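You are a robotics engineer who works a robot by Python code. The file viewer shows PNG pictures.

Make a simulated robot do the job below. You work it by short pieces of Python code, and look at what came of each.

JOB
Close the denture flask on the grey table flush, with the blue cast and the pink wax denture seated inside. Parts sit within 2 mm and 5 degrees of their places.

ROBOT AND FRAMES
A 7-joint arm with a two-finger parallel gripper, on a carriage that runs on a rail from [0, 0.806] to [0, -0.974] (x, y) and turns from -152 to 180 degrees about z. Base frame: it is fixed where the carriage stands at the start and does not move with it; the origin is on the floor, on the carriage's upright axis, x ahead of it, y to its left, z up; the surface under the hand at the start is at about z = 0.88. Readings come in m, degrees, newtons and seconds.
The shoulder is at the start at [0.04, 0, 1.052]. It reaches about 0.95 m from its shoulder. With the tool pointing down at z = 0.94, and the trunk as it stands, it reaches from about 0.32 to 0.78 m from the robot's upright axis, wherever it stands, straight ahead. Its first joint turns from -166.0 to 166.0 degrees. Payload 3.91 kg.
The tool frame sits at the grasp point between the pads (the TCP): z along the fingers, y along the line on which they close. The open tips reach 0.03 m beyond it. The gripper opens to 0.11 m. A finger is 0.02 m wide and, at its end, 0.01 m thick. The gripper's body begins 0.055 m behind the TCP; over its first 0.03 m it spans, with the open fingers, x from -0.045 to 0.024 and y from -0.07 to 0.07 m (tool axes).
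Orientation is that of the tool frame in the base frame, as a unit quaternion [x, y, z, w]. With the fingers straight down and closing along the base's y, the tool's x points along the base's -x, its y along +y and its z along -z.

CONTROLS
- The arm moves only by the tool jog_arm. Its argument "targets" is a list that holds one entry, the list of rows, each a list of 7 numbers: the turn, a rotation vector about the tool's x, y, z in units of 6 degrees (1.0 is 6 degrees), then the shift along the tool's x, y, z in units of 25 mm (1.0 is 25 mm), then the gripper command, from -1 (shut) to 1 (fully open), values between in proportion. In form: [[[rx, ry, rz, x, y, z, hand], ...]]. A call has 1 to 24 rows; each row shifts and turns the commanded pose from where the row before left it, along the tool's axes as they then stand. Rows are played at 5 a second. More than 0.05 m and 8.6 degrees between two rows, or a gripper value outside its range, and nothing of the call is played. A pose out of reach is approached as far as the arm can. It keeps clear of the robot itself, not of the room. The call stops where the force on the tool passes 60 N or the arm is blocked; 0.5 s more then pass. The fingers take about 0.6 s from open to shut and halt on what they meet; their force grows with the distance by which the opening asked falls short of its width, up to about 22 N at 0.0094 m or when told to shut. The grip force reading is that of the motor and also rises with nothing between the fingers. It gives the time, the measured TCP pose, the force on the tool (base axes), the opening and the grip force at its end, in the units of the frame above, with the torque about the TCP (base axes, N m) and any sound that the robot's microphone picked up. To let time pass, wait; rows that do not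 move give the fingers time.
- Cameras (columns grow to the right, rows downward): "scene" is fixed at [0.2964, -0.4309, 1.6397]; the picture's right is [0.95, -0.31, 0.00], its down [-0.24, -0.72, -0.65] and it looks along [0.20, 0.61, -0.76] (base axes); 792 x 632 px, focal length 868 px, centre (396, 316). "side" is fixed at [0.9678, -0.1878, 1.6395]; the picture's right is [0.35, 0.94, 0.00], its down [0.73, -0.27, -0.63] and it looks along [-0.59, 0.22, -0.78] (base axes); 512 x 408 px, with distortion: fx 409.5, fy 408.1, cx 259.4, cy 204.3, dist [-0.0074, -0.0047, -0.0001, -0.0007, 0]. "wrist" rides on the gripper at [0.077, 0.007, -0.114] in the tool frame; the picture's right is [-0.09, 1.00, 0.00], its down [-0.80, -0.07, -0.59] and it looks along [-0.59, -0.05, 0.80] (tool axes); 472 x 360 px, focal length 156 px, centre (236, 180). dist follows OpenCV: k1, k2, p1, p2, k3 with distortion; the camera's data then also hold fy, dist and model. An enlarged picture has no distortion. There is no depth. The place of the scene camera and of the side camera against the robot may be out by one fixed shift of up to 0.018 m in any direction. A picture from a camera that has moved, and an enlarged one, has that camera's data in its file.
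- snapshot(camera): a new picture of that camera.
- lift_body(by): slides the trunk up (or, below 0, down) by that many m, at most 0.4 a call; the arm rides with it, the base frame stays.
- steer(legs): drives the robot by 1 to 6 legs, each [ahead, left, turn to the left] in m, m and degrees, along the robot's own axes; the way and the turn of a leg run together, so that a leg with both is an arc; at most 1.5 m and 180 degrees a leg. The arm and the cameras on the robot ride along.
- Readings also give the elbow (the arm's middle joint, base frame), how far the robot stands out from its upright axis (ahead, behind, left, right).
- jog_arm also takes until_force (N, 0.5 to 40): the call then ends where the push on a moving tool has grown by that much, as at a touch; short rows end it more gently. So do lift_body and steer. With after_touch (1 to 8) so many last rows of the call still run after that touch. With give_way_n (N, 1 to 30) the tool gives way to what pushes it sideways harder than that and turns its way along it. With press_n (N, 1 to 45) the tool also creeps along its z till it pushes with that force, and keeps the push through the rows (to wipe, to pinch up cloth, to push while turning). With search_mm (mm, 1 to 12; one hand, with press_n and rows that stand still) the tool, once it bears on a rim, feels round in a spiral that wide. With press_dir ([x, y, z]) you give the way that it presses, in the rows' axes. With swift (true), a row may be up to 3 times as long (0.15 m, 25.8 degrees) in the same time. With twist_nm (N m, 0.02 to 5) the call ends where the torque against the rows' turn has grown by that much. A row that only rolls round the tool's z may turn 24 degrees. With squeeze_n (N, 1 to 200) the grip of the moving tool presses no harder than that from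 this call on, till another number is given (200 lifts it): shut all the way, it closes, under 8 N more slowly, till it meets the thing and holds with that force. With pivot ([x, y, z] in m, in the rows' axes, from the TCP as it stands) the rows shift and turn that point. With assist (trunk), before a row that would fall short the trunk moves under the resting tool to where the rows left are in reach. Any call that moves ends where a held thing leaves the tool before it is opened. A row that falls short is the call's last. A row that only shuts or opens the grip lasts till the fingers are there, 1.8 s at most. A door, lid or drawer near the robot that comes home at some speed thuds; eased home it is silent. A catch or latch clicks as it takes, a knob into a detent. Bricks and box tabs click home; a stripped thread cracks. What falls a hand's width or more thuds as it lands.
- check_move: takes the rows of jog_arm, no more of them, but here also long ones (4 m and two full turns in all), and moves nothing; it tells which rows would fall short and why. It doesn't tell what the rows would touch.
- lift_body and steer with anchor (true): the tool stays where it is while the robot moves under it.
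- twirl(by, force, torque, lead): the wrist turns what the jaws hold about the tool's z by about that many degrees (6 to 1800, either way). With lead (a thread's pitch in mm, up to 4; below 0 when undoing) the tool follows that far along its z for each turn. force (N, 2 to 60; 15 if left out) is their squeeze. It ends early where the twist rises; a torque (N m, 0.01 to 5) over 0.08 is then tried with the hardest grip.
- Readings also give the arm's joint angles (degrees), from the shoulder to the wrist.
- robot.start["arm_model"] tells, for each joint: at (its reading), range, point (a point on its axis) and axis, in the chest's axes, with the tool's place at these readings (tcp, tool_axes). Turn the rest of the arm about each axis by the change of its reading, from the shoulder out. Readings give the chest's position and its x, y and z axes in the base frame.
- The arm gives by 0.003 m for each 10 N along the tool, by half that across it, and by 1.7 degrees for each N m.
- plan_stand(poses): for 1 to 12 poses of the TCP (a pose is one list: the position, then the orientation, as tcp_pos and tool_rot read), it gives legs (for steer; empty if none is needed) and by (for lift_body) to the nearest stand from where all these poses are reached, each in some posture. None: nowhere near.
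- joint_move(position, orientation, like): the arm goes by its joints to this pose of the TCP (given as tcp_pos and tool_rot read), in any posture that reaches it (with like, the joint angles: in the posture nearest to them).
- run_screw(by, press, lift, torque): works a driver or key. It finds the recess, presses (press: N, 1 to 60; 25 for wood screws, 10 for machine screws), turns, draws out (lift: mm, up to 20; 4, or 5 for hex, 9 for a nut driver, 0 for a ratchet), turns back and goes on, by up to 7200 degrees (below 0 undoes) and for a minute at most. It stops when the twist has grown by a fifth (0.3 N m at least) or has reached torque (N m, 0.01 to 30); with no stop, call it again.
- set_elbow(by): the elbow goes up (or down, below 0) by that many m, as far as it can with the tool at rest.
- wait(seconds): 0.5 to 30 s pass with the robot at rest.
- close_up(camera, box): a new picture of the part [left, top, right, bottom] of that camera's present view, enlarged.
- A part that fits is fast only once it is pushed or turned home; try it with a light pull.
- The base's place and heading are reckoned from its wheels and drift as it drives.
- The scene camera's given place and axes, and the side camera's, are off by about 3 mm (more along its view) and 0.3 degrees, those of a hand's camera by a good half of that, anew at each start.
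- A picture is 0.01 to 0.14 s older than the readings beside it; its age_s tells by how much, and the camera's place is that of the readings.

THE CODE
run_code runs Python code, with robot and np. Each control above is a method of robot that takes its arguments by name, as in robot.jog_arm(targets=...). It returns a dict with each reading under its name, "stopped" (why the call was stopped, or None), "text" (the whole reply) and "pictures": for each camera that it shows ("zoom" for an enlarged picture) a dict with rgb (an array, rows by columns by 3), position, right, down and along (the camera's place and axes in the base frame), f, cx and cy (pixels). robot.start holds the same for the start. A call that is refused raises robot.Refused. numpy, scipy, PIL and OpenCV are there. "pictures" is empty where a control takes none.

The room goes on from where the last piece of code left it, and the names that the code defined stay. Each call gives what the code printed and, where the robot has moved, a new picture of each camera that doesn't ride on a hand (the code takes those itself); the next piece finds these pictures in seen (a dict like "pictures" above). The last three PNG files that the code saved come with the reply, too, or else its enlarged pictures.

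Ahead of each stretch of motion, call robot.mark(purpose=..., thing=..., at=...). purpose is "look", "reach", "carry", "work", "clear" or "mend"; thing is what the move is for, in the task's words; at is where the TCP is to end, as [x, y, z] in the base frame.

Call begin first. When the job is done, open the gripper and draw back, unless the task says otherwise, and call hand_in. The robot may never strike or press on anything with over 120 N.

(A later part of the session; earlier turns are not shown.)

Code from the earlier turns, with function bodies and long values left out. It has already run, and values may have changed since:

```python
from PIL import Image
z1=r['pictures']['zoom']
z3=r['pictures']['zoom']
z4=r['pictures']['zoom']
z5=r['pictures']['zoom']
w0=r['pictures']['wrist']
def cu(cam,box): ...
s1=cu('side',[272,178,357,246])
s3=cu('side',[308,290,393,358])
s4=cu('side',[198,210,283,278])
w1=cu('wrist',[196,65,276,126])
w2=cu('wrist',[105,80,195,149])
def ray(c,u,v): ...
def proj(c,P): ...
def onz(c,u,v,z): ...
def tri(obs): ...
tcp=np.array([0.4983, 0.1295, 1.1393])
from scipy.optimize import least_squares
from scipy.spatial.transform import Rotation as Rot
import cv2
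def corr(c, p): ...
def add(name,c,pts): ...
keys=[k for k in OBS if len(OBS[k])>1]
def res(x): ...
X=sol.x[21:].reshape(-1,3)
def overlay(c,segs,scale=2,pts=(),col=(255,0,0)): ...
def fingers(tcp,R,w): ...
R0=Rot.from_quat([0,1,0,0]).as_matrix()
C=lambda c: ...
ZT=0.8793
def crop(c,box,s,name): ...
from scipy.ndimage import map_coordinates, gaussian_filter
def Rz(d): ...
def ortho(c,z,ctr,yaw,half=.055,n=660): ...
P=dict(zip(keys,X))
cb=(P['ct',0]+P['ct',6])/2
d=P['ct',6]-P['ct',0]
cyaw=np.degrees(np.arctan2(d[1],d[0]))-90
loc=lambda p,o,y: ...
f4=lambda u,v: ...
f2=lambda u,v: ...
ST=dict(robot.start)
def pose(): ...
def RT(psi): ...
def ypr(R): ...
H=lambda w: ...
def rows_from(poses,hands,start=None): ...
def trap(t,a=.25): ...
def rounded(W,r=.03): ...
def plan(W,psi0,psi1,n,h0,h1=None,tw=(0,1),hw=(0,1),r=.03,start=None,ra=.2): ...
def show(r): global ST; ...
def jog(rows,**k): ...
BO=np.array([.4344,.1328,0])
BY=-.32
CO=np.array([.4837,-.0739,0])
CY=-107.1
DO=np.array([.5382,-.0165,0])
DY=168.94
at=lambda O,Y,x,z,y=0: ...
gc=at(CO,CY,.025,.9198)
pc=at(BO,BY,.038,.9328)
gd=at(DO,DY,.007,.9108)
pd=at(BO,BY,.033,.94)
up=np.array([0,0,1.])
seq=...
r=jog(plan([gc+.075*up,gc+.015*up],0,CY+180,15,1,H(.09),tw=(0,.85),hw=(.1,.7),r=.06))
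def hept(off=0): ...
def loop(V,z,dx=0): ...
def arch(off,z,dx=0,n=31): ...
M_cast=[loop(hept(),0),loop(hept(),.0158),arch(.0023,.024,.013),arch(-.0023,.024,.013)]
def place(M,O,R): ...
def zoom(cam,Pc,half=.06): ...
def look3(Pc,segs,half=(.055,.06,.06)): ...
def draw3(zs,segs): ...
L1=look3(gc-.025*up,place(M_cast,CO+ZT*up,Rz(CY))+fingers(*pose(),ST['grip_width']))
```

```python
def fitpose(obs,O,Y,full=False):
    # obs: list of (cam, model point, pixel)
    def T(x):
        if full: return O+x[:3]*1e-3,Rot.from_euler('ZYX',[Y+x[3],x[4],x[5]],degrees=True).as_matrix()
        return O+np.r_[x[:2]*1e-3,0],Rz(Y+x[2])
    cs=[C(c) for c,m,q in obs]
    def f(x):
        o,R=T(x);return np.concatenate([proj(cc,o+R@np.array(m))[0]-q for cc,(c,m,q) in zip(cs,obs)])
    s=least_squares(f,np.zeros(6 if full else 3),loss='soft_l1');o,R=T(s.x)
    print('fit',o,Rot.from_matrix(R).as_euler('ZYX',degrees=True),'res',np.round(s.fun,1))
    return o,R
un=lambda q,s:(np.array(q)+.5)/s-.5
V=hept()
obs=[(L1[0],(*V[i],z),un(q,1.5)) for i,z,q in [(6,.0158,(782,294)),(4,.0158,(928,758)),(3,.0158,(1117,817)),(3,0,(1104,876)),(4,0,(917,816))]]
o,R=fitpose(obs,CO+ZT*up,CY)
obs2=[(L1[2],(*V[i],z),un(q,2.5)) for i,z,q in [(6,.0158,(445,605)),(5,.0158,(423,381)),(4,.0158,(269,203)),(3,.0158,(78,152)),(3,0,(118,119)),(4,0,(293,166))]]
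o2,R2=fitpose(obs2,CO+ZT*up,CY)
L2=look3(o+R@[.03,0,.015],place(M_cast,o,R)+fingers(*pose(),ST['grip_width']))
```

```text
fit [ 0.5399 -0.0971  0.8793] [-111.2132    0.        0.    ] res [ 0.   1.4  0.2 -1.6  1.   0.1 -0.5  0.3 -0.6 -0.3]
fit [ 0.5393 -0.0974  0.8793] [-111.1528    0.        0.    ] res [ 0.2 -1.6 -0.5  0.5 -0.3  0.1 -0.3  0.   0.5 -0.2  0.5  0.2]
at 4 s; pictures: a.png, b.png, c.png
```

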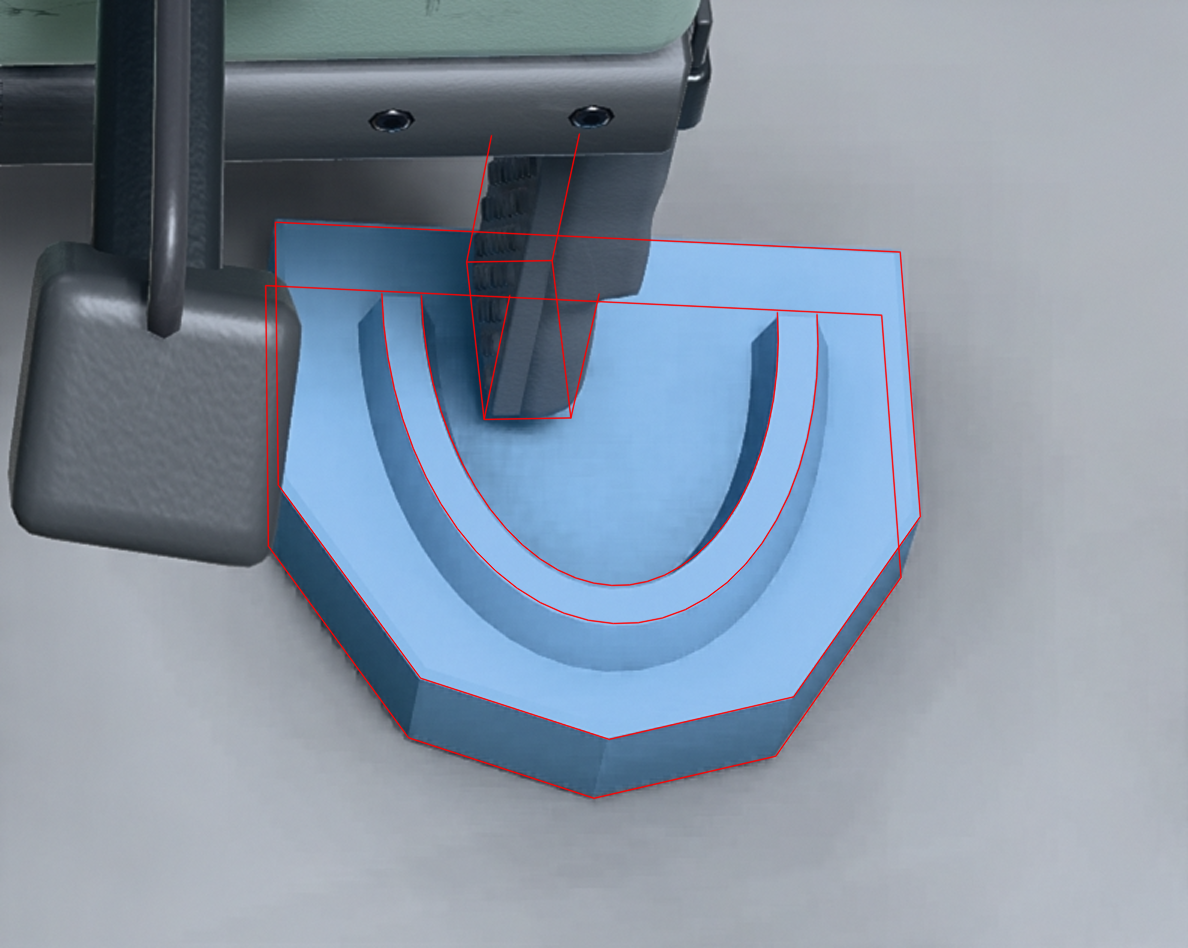

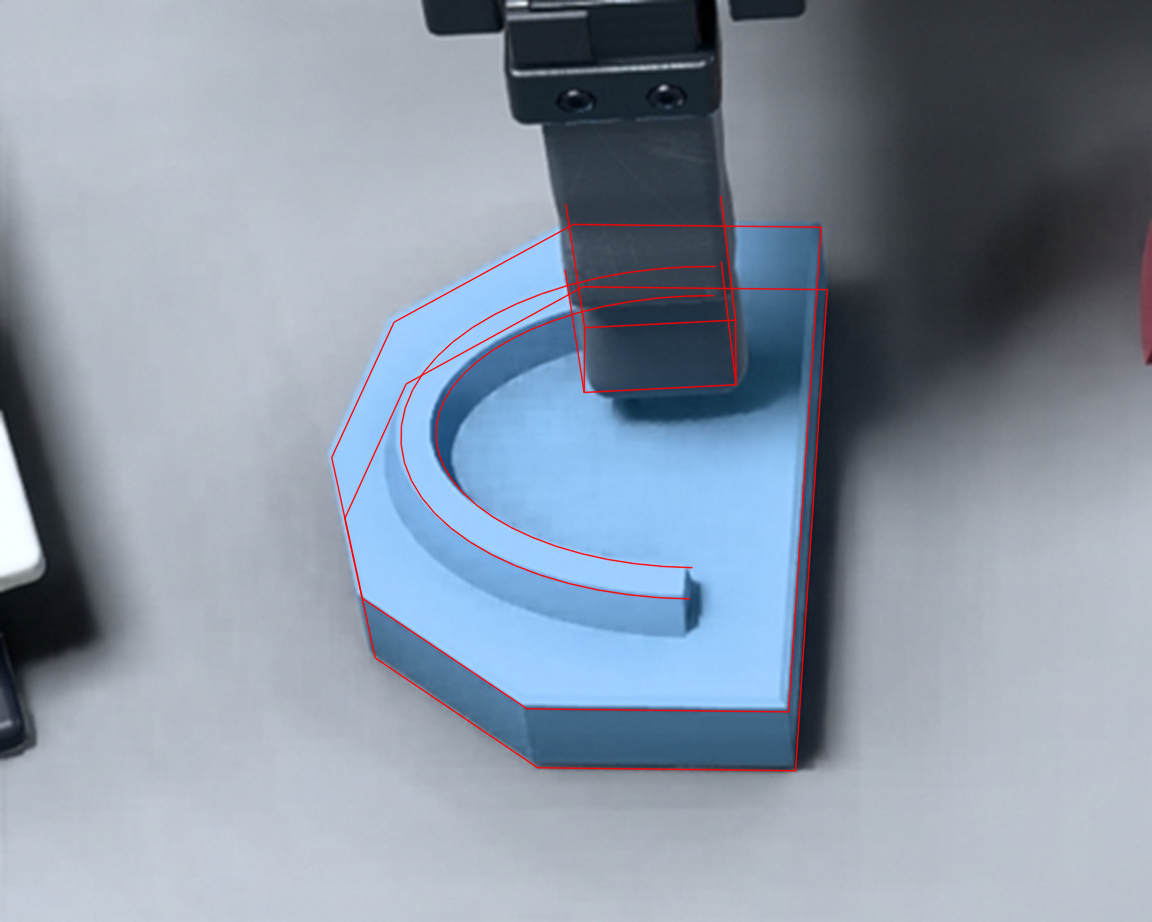

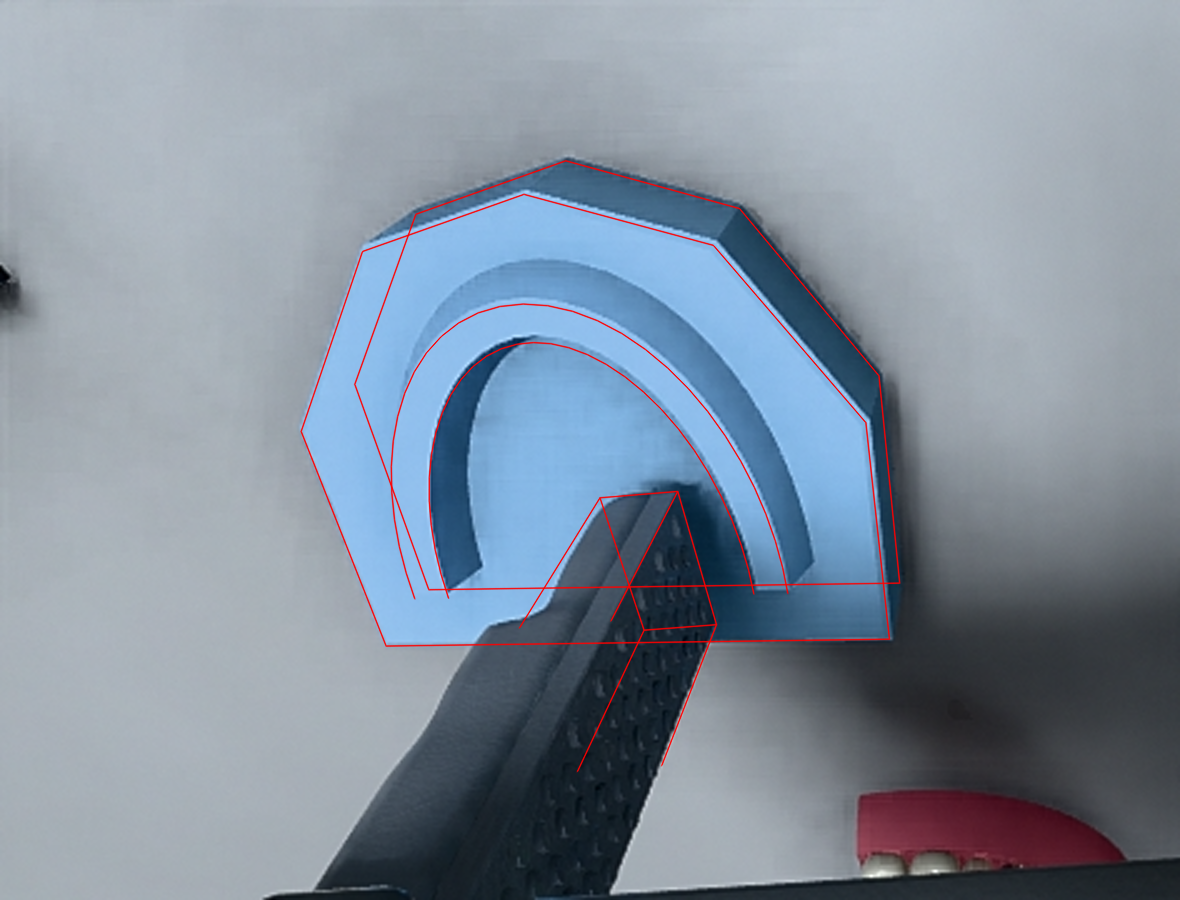

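```python
A0=np.stack([w0['right'],w0['down'],w0['along']],1)
def campose(c):
    A=np.stack([c['right'],c['down'],c['along']],1)
    return Rot.from_matrix(A@np.linalg.inv(A0)@R0).as_matrix()
for c,t in ((w0,tcp),(robot.start['pictures']['wrist'],tcp),(w1,tcp),(L1[2],pose()[0]),(L2[2],pose()[0])):
    R=campose(c);print(c['position'],ypr(R),R.T@(c['position']-t))
print(R.T@(L2[2]['position']-(gc+.015*up)))
am=robot.start['arm_model']
def fk(J):
    p=np.array(am['tcp']);R=np.array(am['tool_axes']).T
    for i in range(6,-1,-1):
        Q=Rot.from_rotvec(np.array(am['axis'][i])*np.radians(J[i]-am['at'][i])).as_matrix();o=np.array(am['point'][i])
        p=o+Q@(p-o);R=Q@R
    return p+ST['chest position'],R
p,R=fk(ST['joint angles']);print(p,ypr(R))
```

```text
[0.4203 0.1367 1.2524] [0. 0. 0.] [ 0.078   0.0072 -0.1131]
[0.4203 0.1367 1.2524] [0. 0. 0.] [ 0.078   0.0072 -0.1131]
[0.4203 0.1367 1.2524] [0. 0. 0.] [ 0.078   0.0072 -0.1131]
[ 0.4458 -0.1692  1.048 ] [72.88    0.041  -0.0717] [ 0.0781  0.0073 -0.1125]
[ 0.4458 -0.1692  1.048 ] [72.88    0.041  -0.0717] [ 0.0781  0.0073 -0.1125]
[ 0.0773  0.008  -0.1132]
[ 0.4759 -0.097   0.9341] [72.8772 -0.0147 -0.0319]
at 4 s; pictures: none, as the robot has not moved
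```

```python
CO=np.array([.5396,-.0973,0]);CY=-111.2
gc=at(CO,CY,.025,.9198)
robot.mark(purpose='reach',thing='blue cast',at=[float(a) for a in gc])
p,R=pose()
r=jog(plan([p+(gc-p)*[.12,.12,0]+.012*up,gc+(p-gc)*[.08,.08,0]+.027*up,gc+.013*up],72.9,CY+180,7,H(.09),r=.03))
L3=look3(gc-.025*up,place(M_cast,CO+ZT*up,Rz(CY))+fingers(*pose(),ST['grip_width']))
print(gc+.013*up)
```

```text
max step mm/deg 13.395964456357548 0.7347178901158243
t 5.3 stop None p [ 0.5312 -0.1215  0.9311] ypr [68.8104 -0.035   0.2539] F [0.5, -0.4, 0.2] T [0.01, 0.02, 0.01] w 0.0902 gf 0.1 J [11.1, 30.1, -3.6, 104.4, 2.6, 45.8, -84.8]
   joints allow a turn about the tool's z of [300.0, -140.0]
[ 0.5306 -0.1206  0.9328]
at 5 s; pictures: scene, side, a.png, b.png, c.png
```

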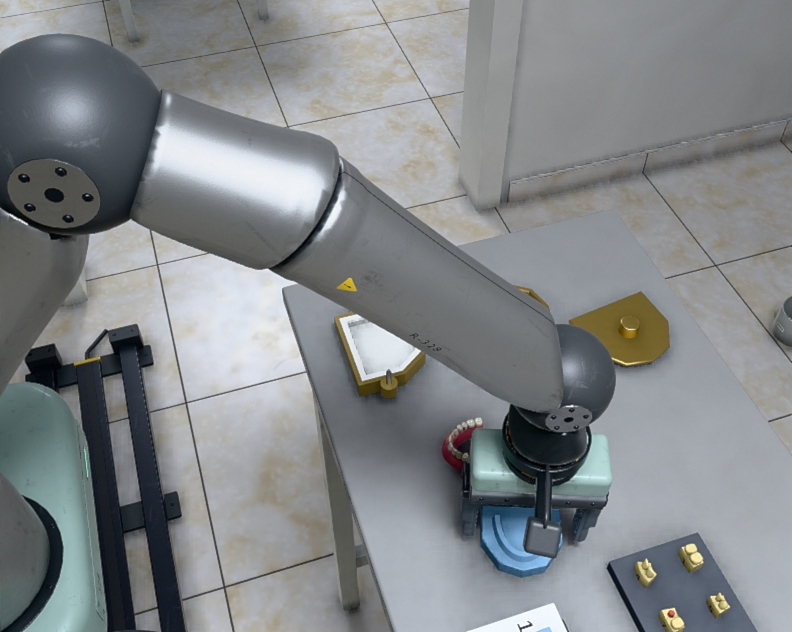

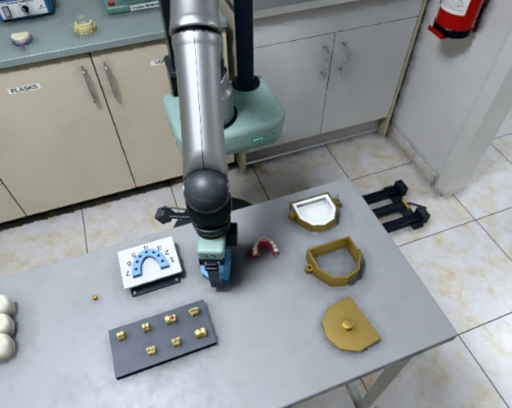

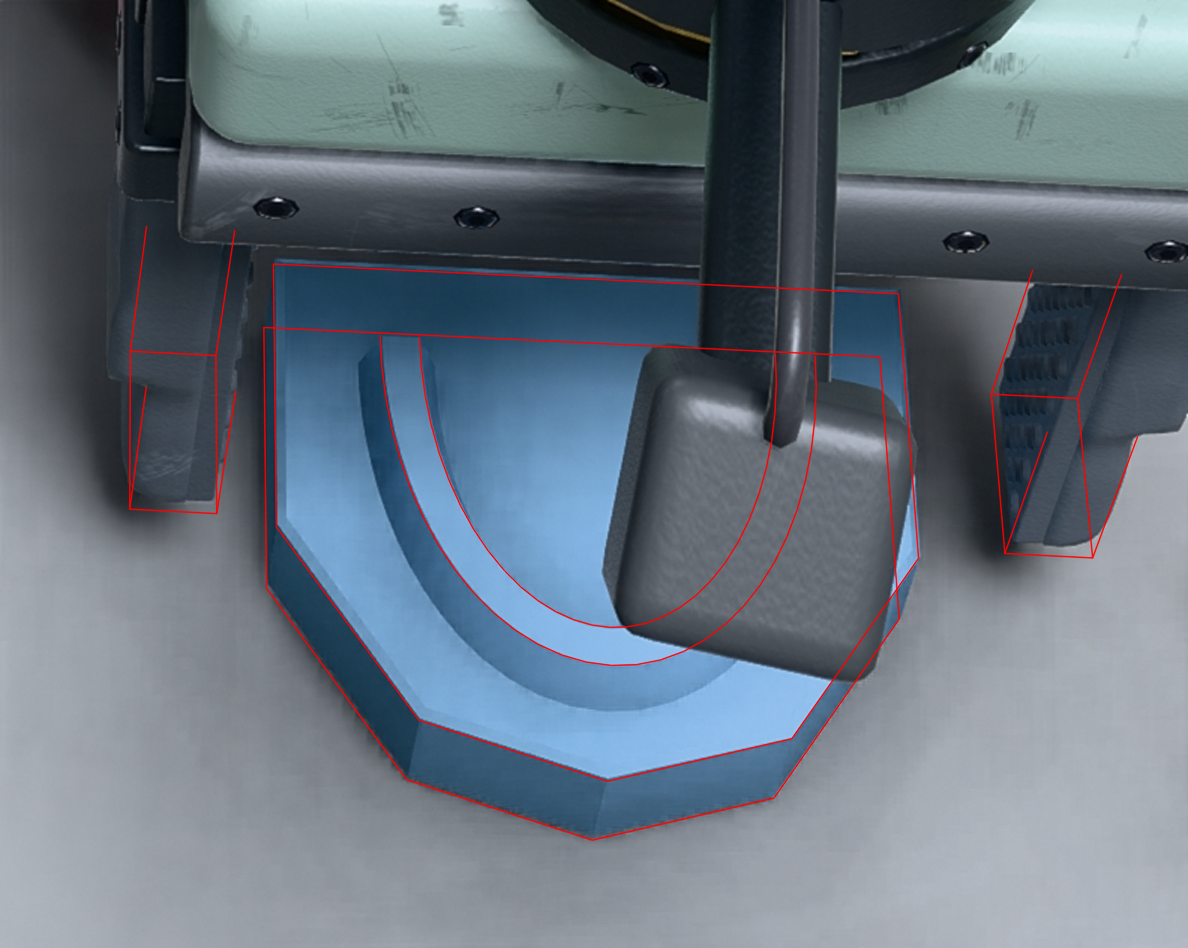

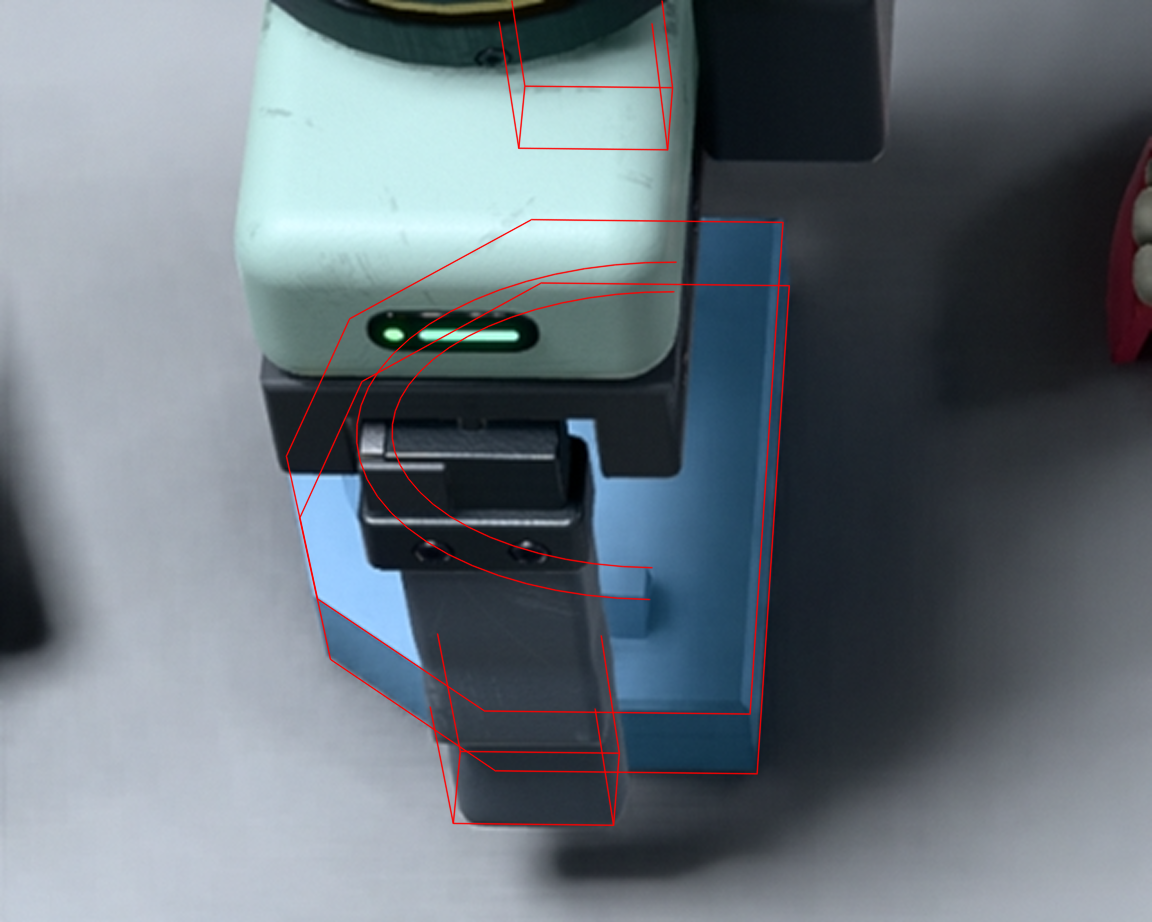

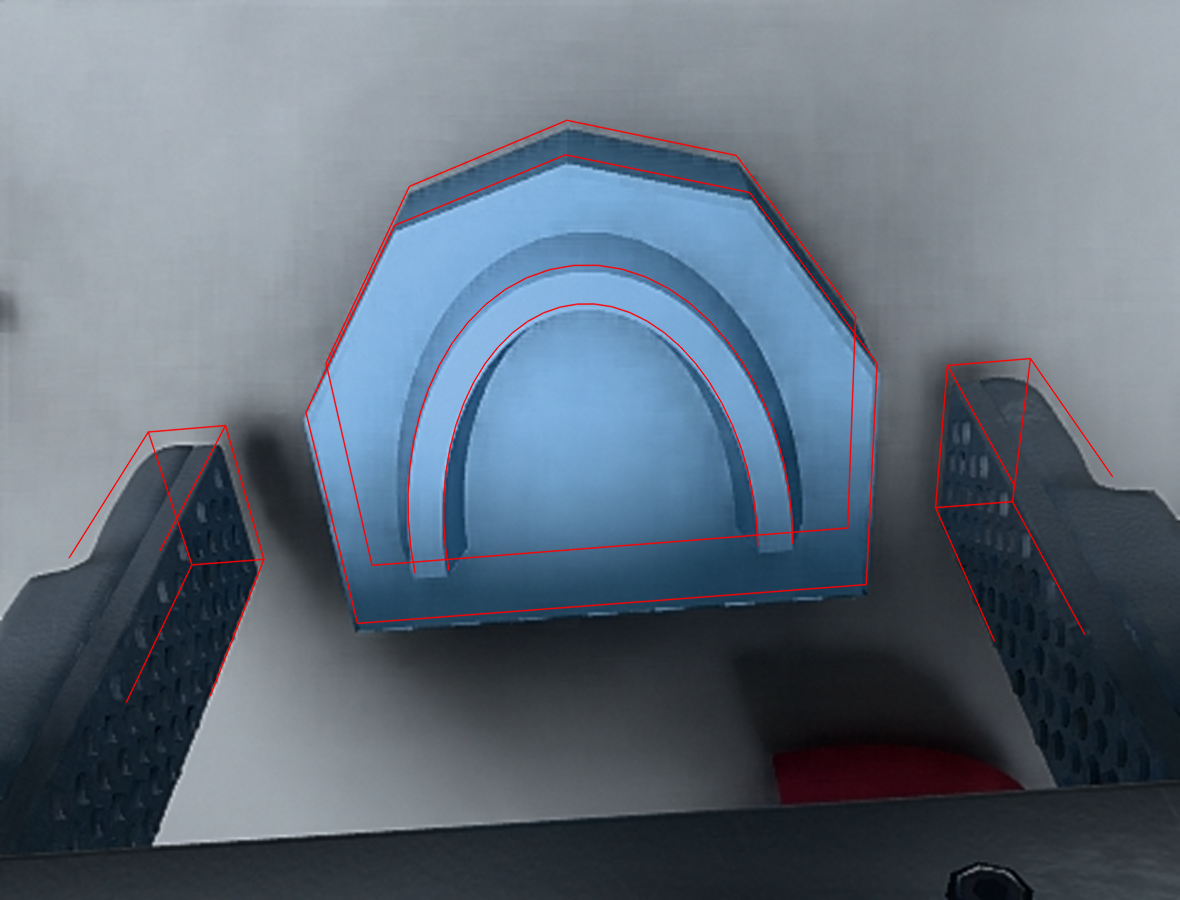

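```python
LOG=[]
CAMT=np.array([.0773,.0072,-.1138])
def est(verbose=True):
    c=robot.snapshot(camera='wrist')['pictures']['wrist'];Rc=campose(c)
    p1,R1=pose();p2,R2=fk(ST['joint angles']);p3=c['position']-Rc@CAMT
    if verbose: print('read',p1,ypr(R1),'\nfk  ',p2,ypr(R2),'\ncam ',p3,ypr(Rc))
    LOG.append((p1,p2,p3))
    return (p1+2*p2+p3)/4,Rot.from_matrix(np.array([R1,R2,R2,Rc])).mean().as_matrix()
S=est()
rows=plan([gc],CY+180,CY+180,3,H(.09),H(.084),start=S)
rows+=[[0,0,0,0,0,0,-1]]
r=jog(rows)
S=est();print(gc)
L4=look3(gc-.025*up,place(M_cast,CO+ZT*up,Rz(CY))+fingers(*S,ST['grip_width']))
```

```text
read [ 0.5312 -0.1215  0.9311] [68.8104 -0.035   0.2539] 
fk   [ 0.5313 -0.1216  0.9309] [68.7687 -0.0294  0.2353] 
cam  [ 0.5318 -0.1211  0.9319] [68.7016  0.0528  0.139 ]
max step mm/deg 5.093368418061239 0.09140141571507862
t 6.8 stop None p [ 0.5304 -0.1216  0.9209] ypr [68.6511  0.0346 -0.2538] F [0.5, -0.3, 0.7] T [0.02, -0.06, 0.02] w 0.0735 gf 21.8 J [11.1, 30.8, -3.5, 105.5, 2.6, 43.6, -84.7]
   joints allow a turn about the tool's z of [300.0, -140.0]
read [ 0.5304 -0.1216  0.9209] [68.6511  0.0346 -0.2538] 
fk   [ 0.5294 -0.1208  0.9193] [68.7195 -0.0211 -0.1663] 
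cam  [ 0.5292 -0.1198  0.9213] [68.642  -0.0727 -0.3173]
[ 0.5306 -0.1206  0.9198]
at 7 s; pictures: scene, side, a.png, b.png, c.png
```

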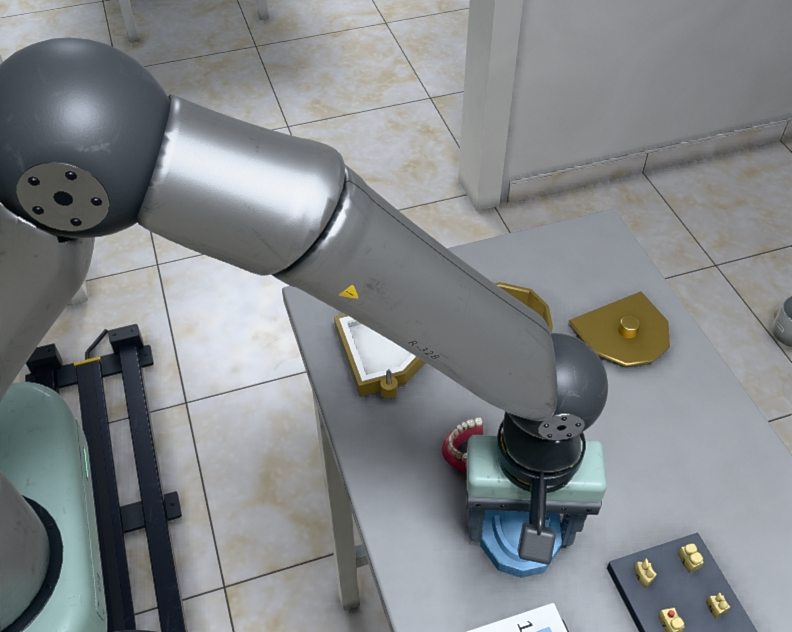

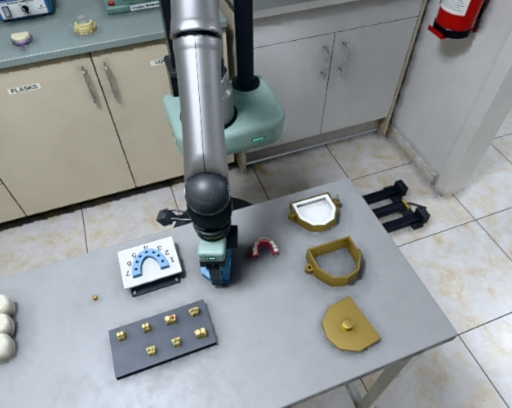

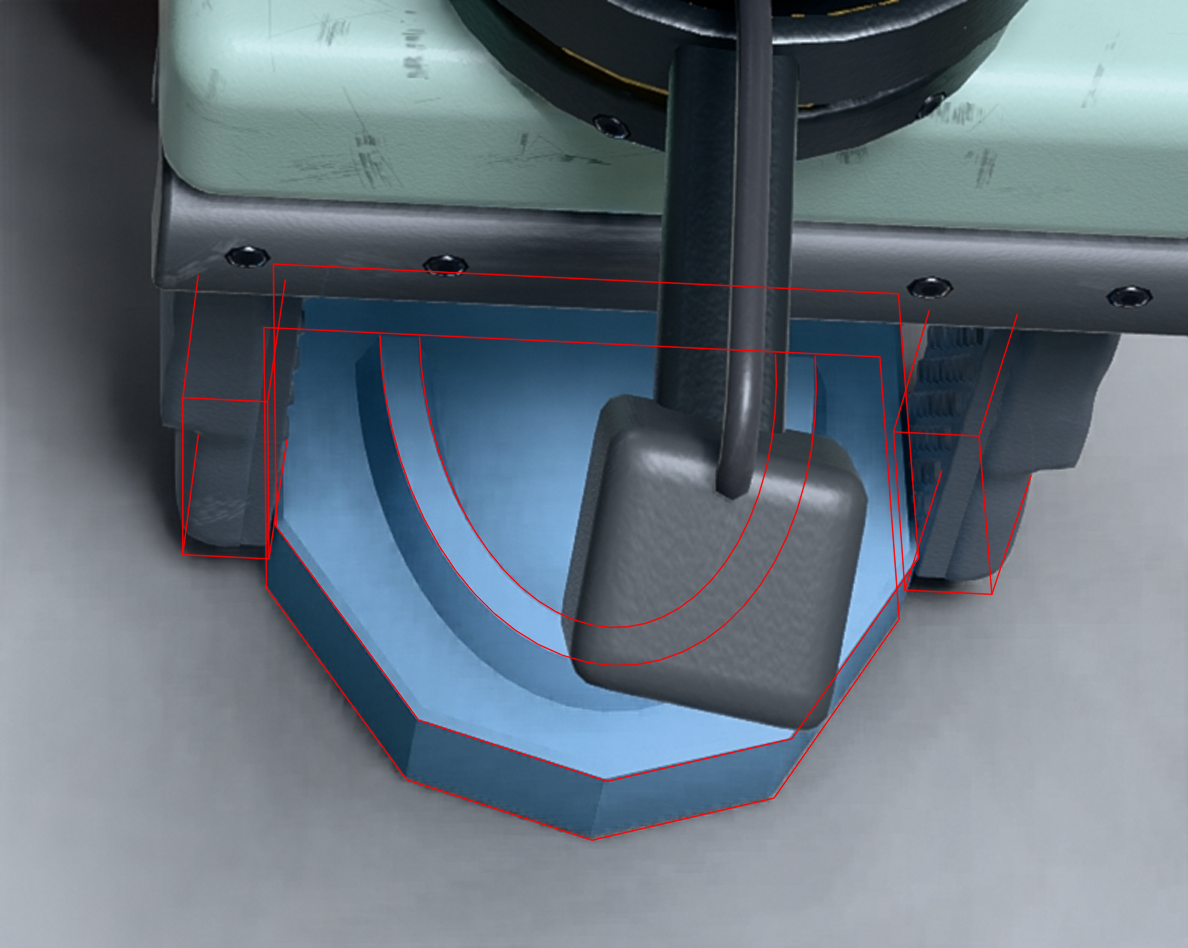

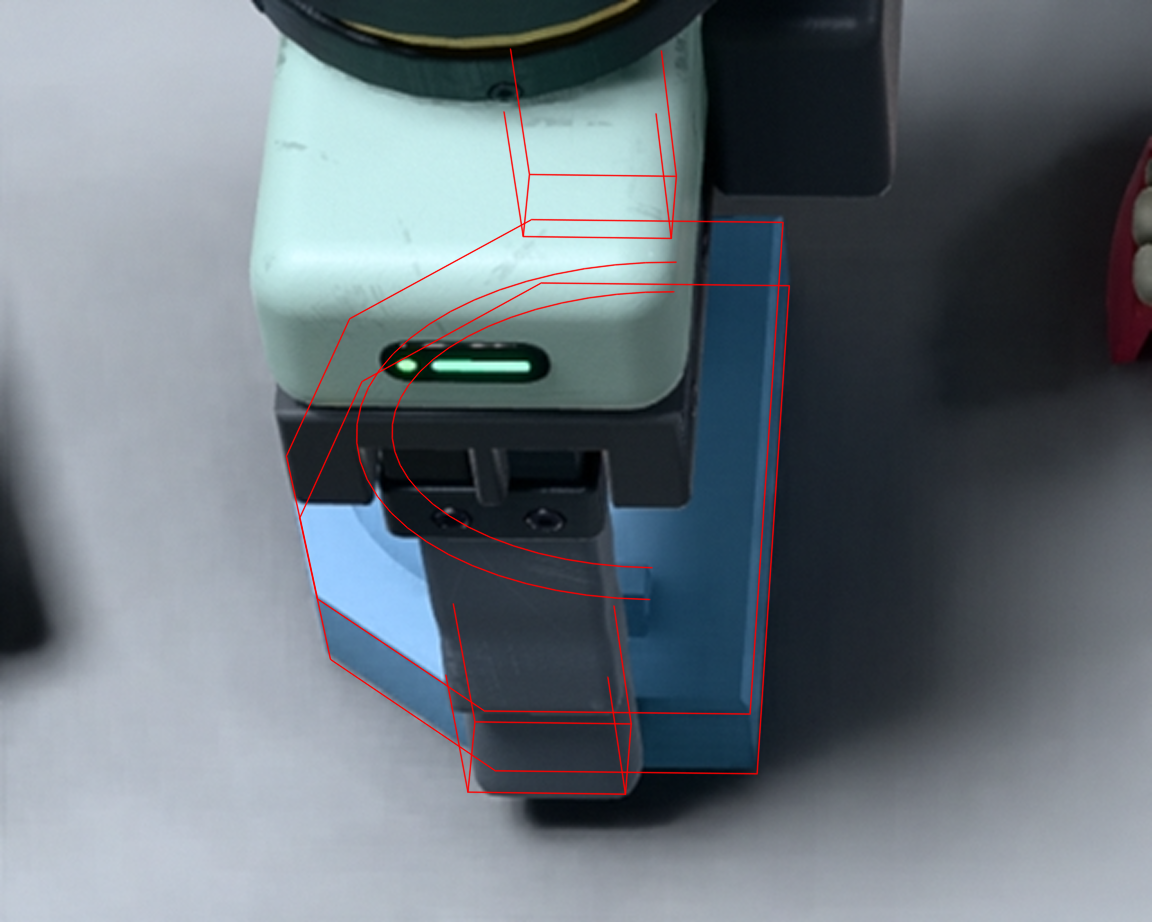

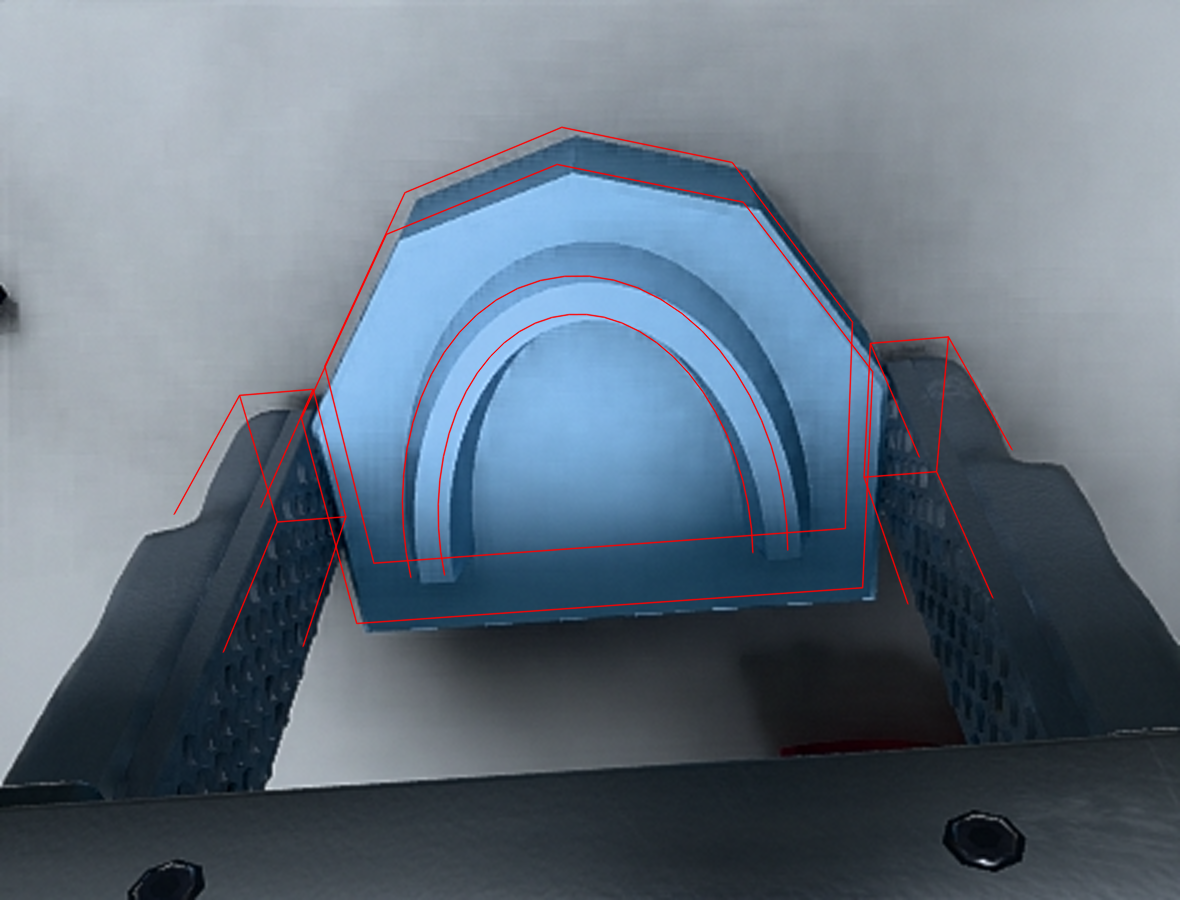

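```python
pc=at(BO,BY,.0373,.9330)
robot.mark(purpose='carry',thing='blue cast',at=[float(a) for a in pc])
rows=plan([S[0]+.075*up,pc+.072*up,pc+.033*up],CY+180,BY+180,20,-1,tw=(.08,.92),r=.045,start=S,ra=.17)
r=jog(rows)
S=est();print(pc+.033*up)
def circ(x,y,z,rad,n=24): t=np.linspace(0,2*np.pi,n+1);return np.c_[x+rad*np.cos(t),y+rad*np.sin(t),np.full(n+1,z)]
M_base=[loop(hept(.013),.022,.013),loop(hept(.008),.022,.013),loop(hept(.0005),.0203,.013),circ(.031,.056,.044,.0015),circ(.031,-.056,.044,.0015)]
Oc=S[0]+S[1]@[-.0243,0,.0407]
L5=look3(pc-.015*up,place(M_cast,Oc,Rz(BY))+place(M_base,BO+ZT*up,Rz(BY)),half=(.07,.07,.075))
```

```text
max step mm/deg 22.950687477953455 7.96021426286738
t 11.1 stop None p [0.4697 0.1317 0.9664] ypr [179.7706  -0.1141   0.2294] F [-0.6, 0.5, -1.0] T [0.0, 0.04, 0.0] w 0.0735 gf 22.6 J [2.2, 21.5, 23.0, 114.1, -11.5, 46.6, -152.5]
   joints allow a turn about the tool's z of [360.0, -60.0]
read [0.4697 0.1317 0.9664] [179.7706  -0.1141   0.2294] 
fk   [0.4708 0.1321 0.9656] [179.8214  -0.0221   0.1095] 
cam  [0.4696 0.1327 0.9668] [179.7702  -0.1234  -0.0359]
[0.4717 0.1326 0.966 ]
at 11 s; pictures: scene, side, a.png, b.png, c.png
```

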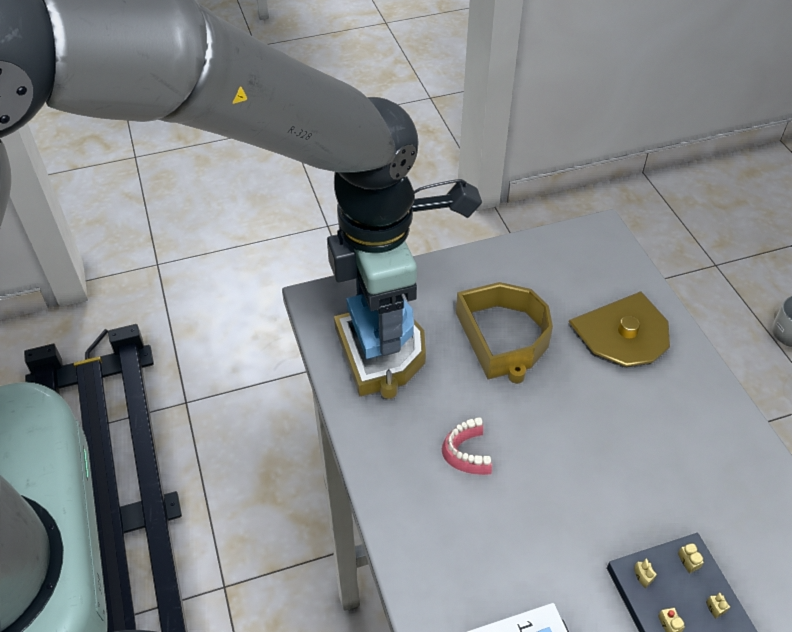

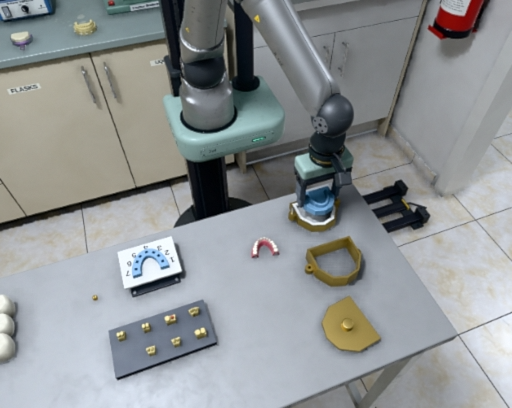

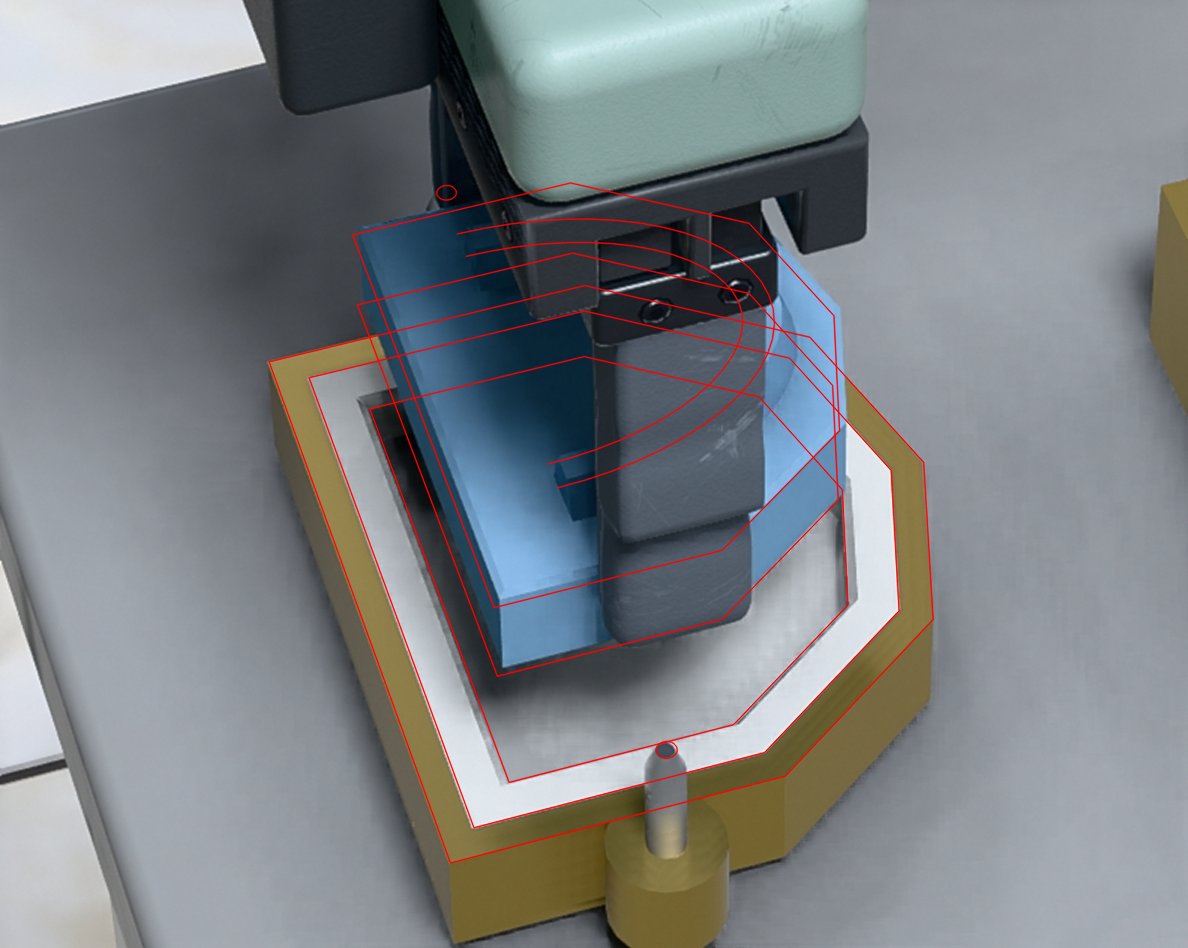

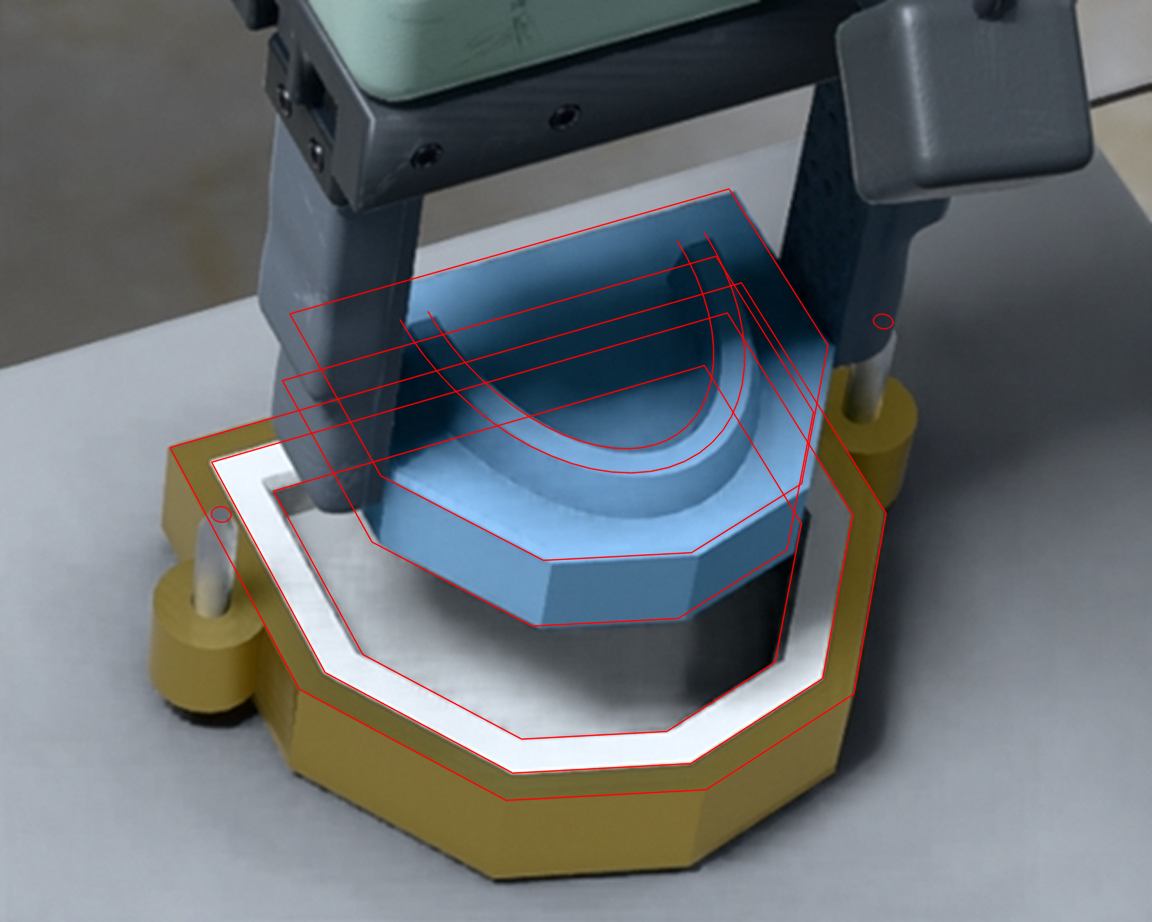

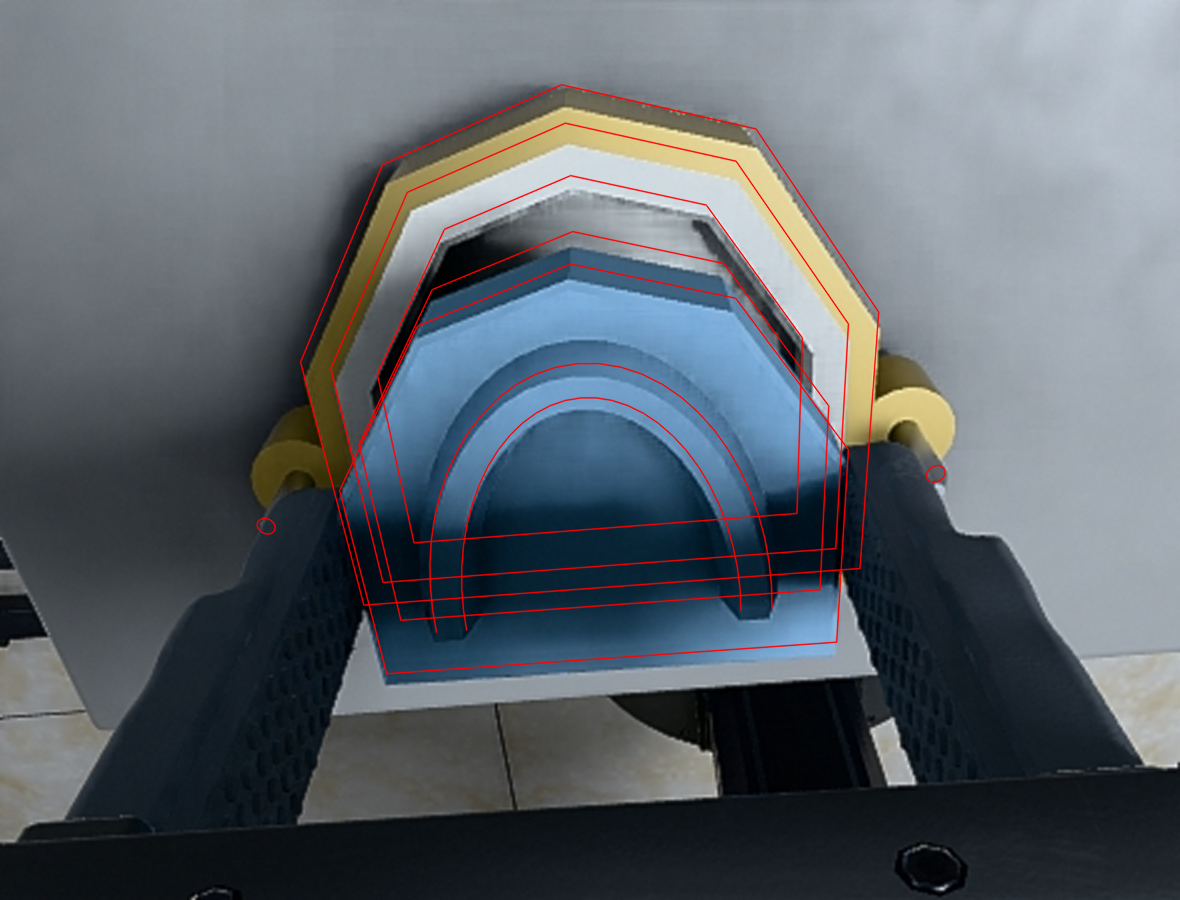

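```python
def seg(a,b,t0=.1,t1=.9,n=12):
    a,b=np.array(a,float),np.array(b,float);t=np.linspace(t0,t1,n)[:,None]
    return np.c_[a+(b-a)*t,np.tile((b-a)/np.linalg.norm(b-a),(n,1))]
def E(V,i,z,t0=.1,t1=.9,dx=0,n=12): return seg((V[i][0]+dx,V[i][1],z),(V[(i+1)%7][0]+dx,V[(i+1)%7][1],z),t0,t1,n)
def EV(V,i,z0,z1,dx=0): return seg((V[i][0]+dx,V[i][1],z0),(V[i][0]+dx,V[i][1],z1),.2,.8,6)
def curve(P,i0=0,i1=None):
    T=np.gradient(P,axis=0);T/=np.linalg.norm(T,axis=1)[:,None];return np.c_[P,T][i0:i1]
def find(cc,PW,TW,rng):
    if 'sm' not in cc: cc['sm']=[gaussian_filter(cc['rgb'][...,k].astype(float),.8) for k in range(3)]
    q=proj(cc,PW);t=proj(cc,PW+TW*1e-4)-q;t/=np.linalg.norm(t,axis=1)[:,None];n=t[:,::-1]*[1,-1]
    s=np.arange(-rng-.5,rng+.51,.25);G=0
    for ch in cc['sm']:
        pr=0
        for a in(-1.5,0,1.5):
            xy=q[:,None]+s[None,:,None]*n[:,None]+a*t[:,None]
            pr=pr+map_coordinates(ch,[xy[...,1],xy[...,0]],order=1,mode='nearest')/3
        G=G+(pr[:,4:]-pr[:,:-4])**2
    G=np.sqrt(G);k=G.argmax(1);ok=(k>0)&(k<G.shape[1]-1)&(G.max(1)>3)
    return q+s[2:-2][k][:,None]*n,n,ok
def edgefit(views,O,R,free=(0,1,2,3,4,5),rngs=(7,4,2.5),tiltsig=None,quiet=False):
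    O=np.array(O,float);free=list(free);x=np.zeros(len(free))
    def T(x):
        y=np.zeros(6);y[free]=x;return O+y[:3]*1e-3,Rot.from_rotvec(np.radians(y[3:])).as_matrix()@R
    for rng in rngs:
        o,Q=T(x);D=[]
        for cc,M in views:
            q,n,ok=find(cc,M[:,:3]@Q.T+o,M[:,3:]@Q.T,rng);D.append((cc,M[ok,:3],q[ok],n[ok]))
        def f(x):
            o,Q=T(x);return np.concatenate([((proj(cc,m@Q.T+o)-q)*n).sum(1) for cc,m,q,n in D])
        s=least_squares(f,x,loss='cauchy',f_scale=max(.5,rng/4));x=s.x
    o,Q=T(x)
    if not quiet: print('edgefit',o,Rot.from_matrix(Q).as_euler('ZYX',degrees=True),'n',len(s.fun),'med',np.round(np.median(abs(s.fun)),2))
    return o,Q
def recam(cc,fit,true):
    (o,Q),(O,R)=fit,true;A=R@Q.T;c2=dict(cc);c2['position']=O+A@(cc['position']-o)
    for k in('right','down','along'): c2[k]=A@cc[k]
    return c2
V=hept();V13=hept(.013);V8=hept(.008)
cs,cd,cw=[C(z) for z in L5]
allE=lambda V,z,idx,dx=0:np.vstack([E(V,i,z,dx=dx) for i in idx])
Bfit=edgefit([(C(z1),np.vstack([allE(V8,.022,range(7),.013),allE(V13,.022,[1,2],.013)])),(C(s1),np.vstack([allE(V8,.022,range(7),.013),allE(V13,.022,[6],.013)]))],BO+ZT*up,Rz(BY))
Bfit=edgefit([(C(z1),np.vstack([allE(V8,.022,range(7),.013),allE(V13,.022,[1,2],.013)])),(C(s1),np.vstack([allE(V8,.022,range(7),.013),allE(V13,.022,[6],.013)]))],BO+ZT*up,Rz(BY),free=(0,1,2,5))
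B2=edgefit([(cs,allE(V8,.022,[3,4,5,6],.013)),(cd,allE(V8,.022,[1,2,3,4,5],.013))],*Bfit,free=(0,1,2,5))
vs=(cs,np.vstack([E(V,5,0,.6,.95),E(V,5,.0155,.6,.95),E(V,6,0,.05,.4),E(V,4,0,.3,.9),E(V,4,.0155,.3,.9),EV(V,6,0,.0155),E(V,2,.016,.4,.9),E(V,0,.016,.05,.25)]))
vd=(cd,np.vstack([allE(V,0,[2,3,4]),allE(V,.0155,[2,3,4]),E(V,6,.016,.35,.95),EV(V,3,0,.0155),EV(V,4,0,.0155),curve(arch(-.0023,.024,.013),4,27)]))
F1=edgefit([vs,vd],Oc+[.0008,.0008,0],Rz(BY))
F1b=edgefit([vs,vd],Oc+[.0008,.0008,0],Rz(BY),free=(0,1,2,5))
fb=edgefit([(cw,np.vstack([allE(V8,.022,[1,2,3,4],.013),allE(V13,.022,[2,3],.013),allE(V13,0,[2,3],.013)]))],Bfit[0]-[.002,0,0],Bfit[1],free=(0,1,2,5),rngs=(4,3,2))
cw2=recam(cw,fb,Bfit)
vw=(cw2,np.vstack([allE(V,0,[2,3]),allE(V,.0155,[1,2,3,4]),E(V,6,.016),curve(arch(-.0023,.024,.013),4,27),curve(arch(.0023,.024,.013),4,27)]))
F2=edgefit([vw],*F1b,free=(0,1,2,5),rngs=(4,3,2))
F3=edgefit([vs,vd,vw],*F1b,rngs=(4,3,2))
print('target',Bfit[0]+Bfit[1]@[.013,0,.013])
```

```text
edgefit [0.4343 0.1327 0.8797] [-0.1487  0.1771  0.2021] n 203 med 0.22
edgefit [0.4344 0.1326 0.8796] [-0.2283  0.      0.    ] n 203 med 0.26
edgefit [0.4343 0.1327 0.8791] [-0.2281  0.      0.    ] n 107 med 0.25
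edgefit [0.4469 0.1328 0.9259] [-0.3247  0.0518 -0.452 ] n 204 med 0.23
edgefit [0.447  0.133  0.9259] [-0.4033  0.      0.    ] n 205 med 0.23
edgefit [0.4317 0.1325 0.8803] [-0.1444  0.      0.    ] n 94 med 0.22
edgefit [0.447  0.1328 0.9259] [-0.5032  0.      0.    ] n 129 med 0.25
edgefit [0.447  0.1327 0.926 ] [-0.3772  0.1114 -0.4665] n 334 med 0.23
target [0.4474 0.1326 0.8926]
at 11 s; pictures: none, as the robot has not moved
```

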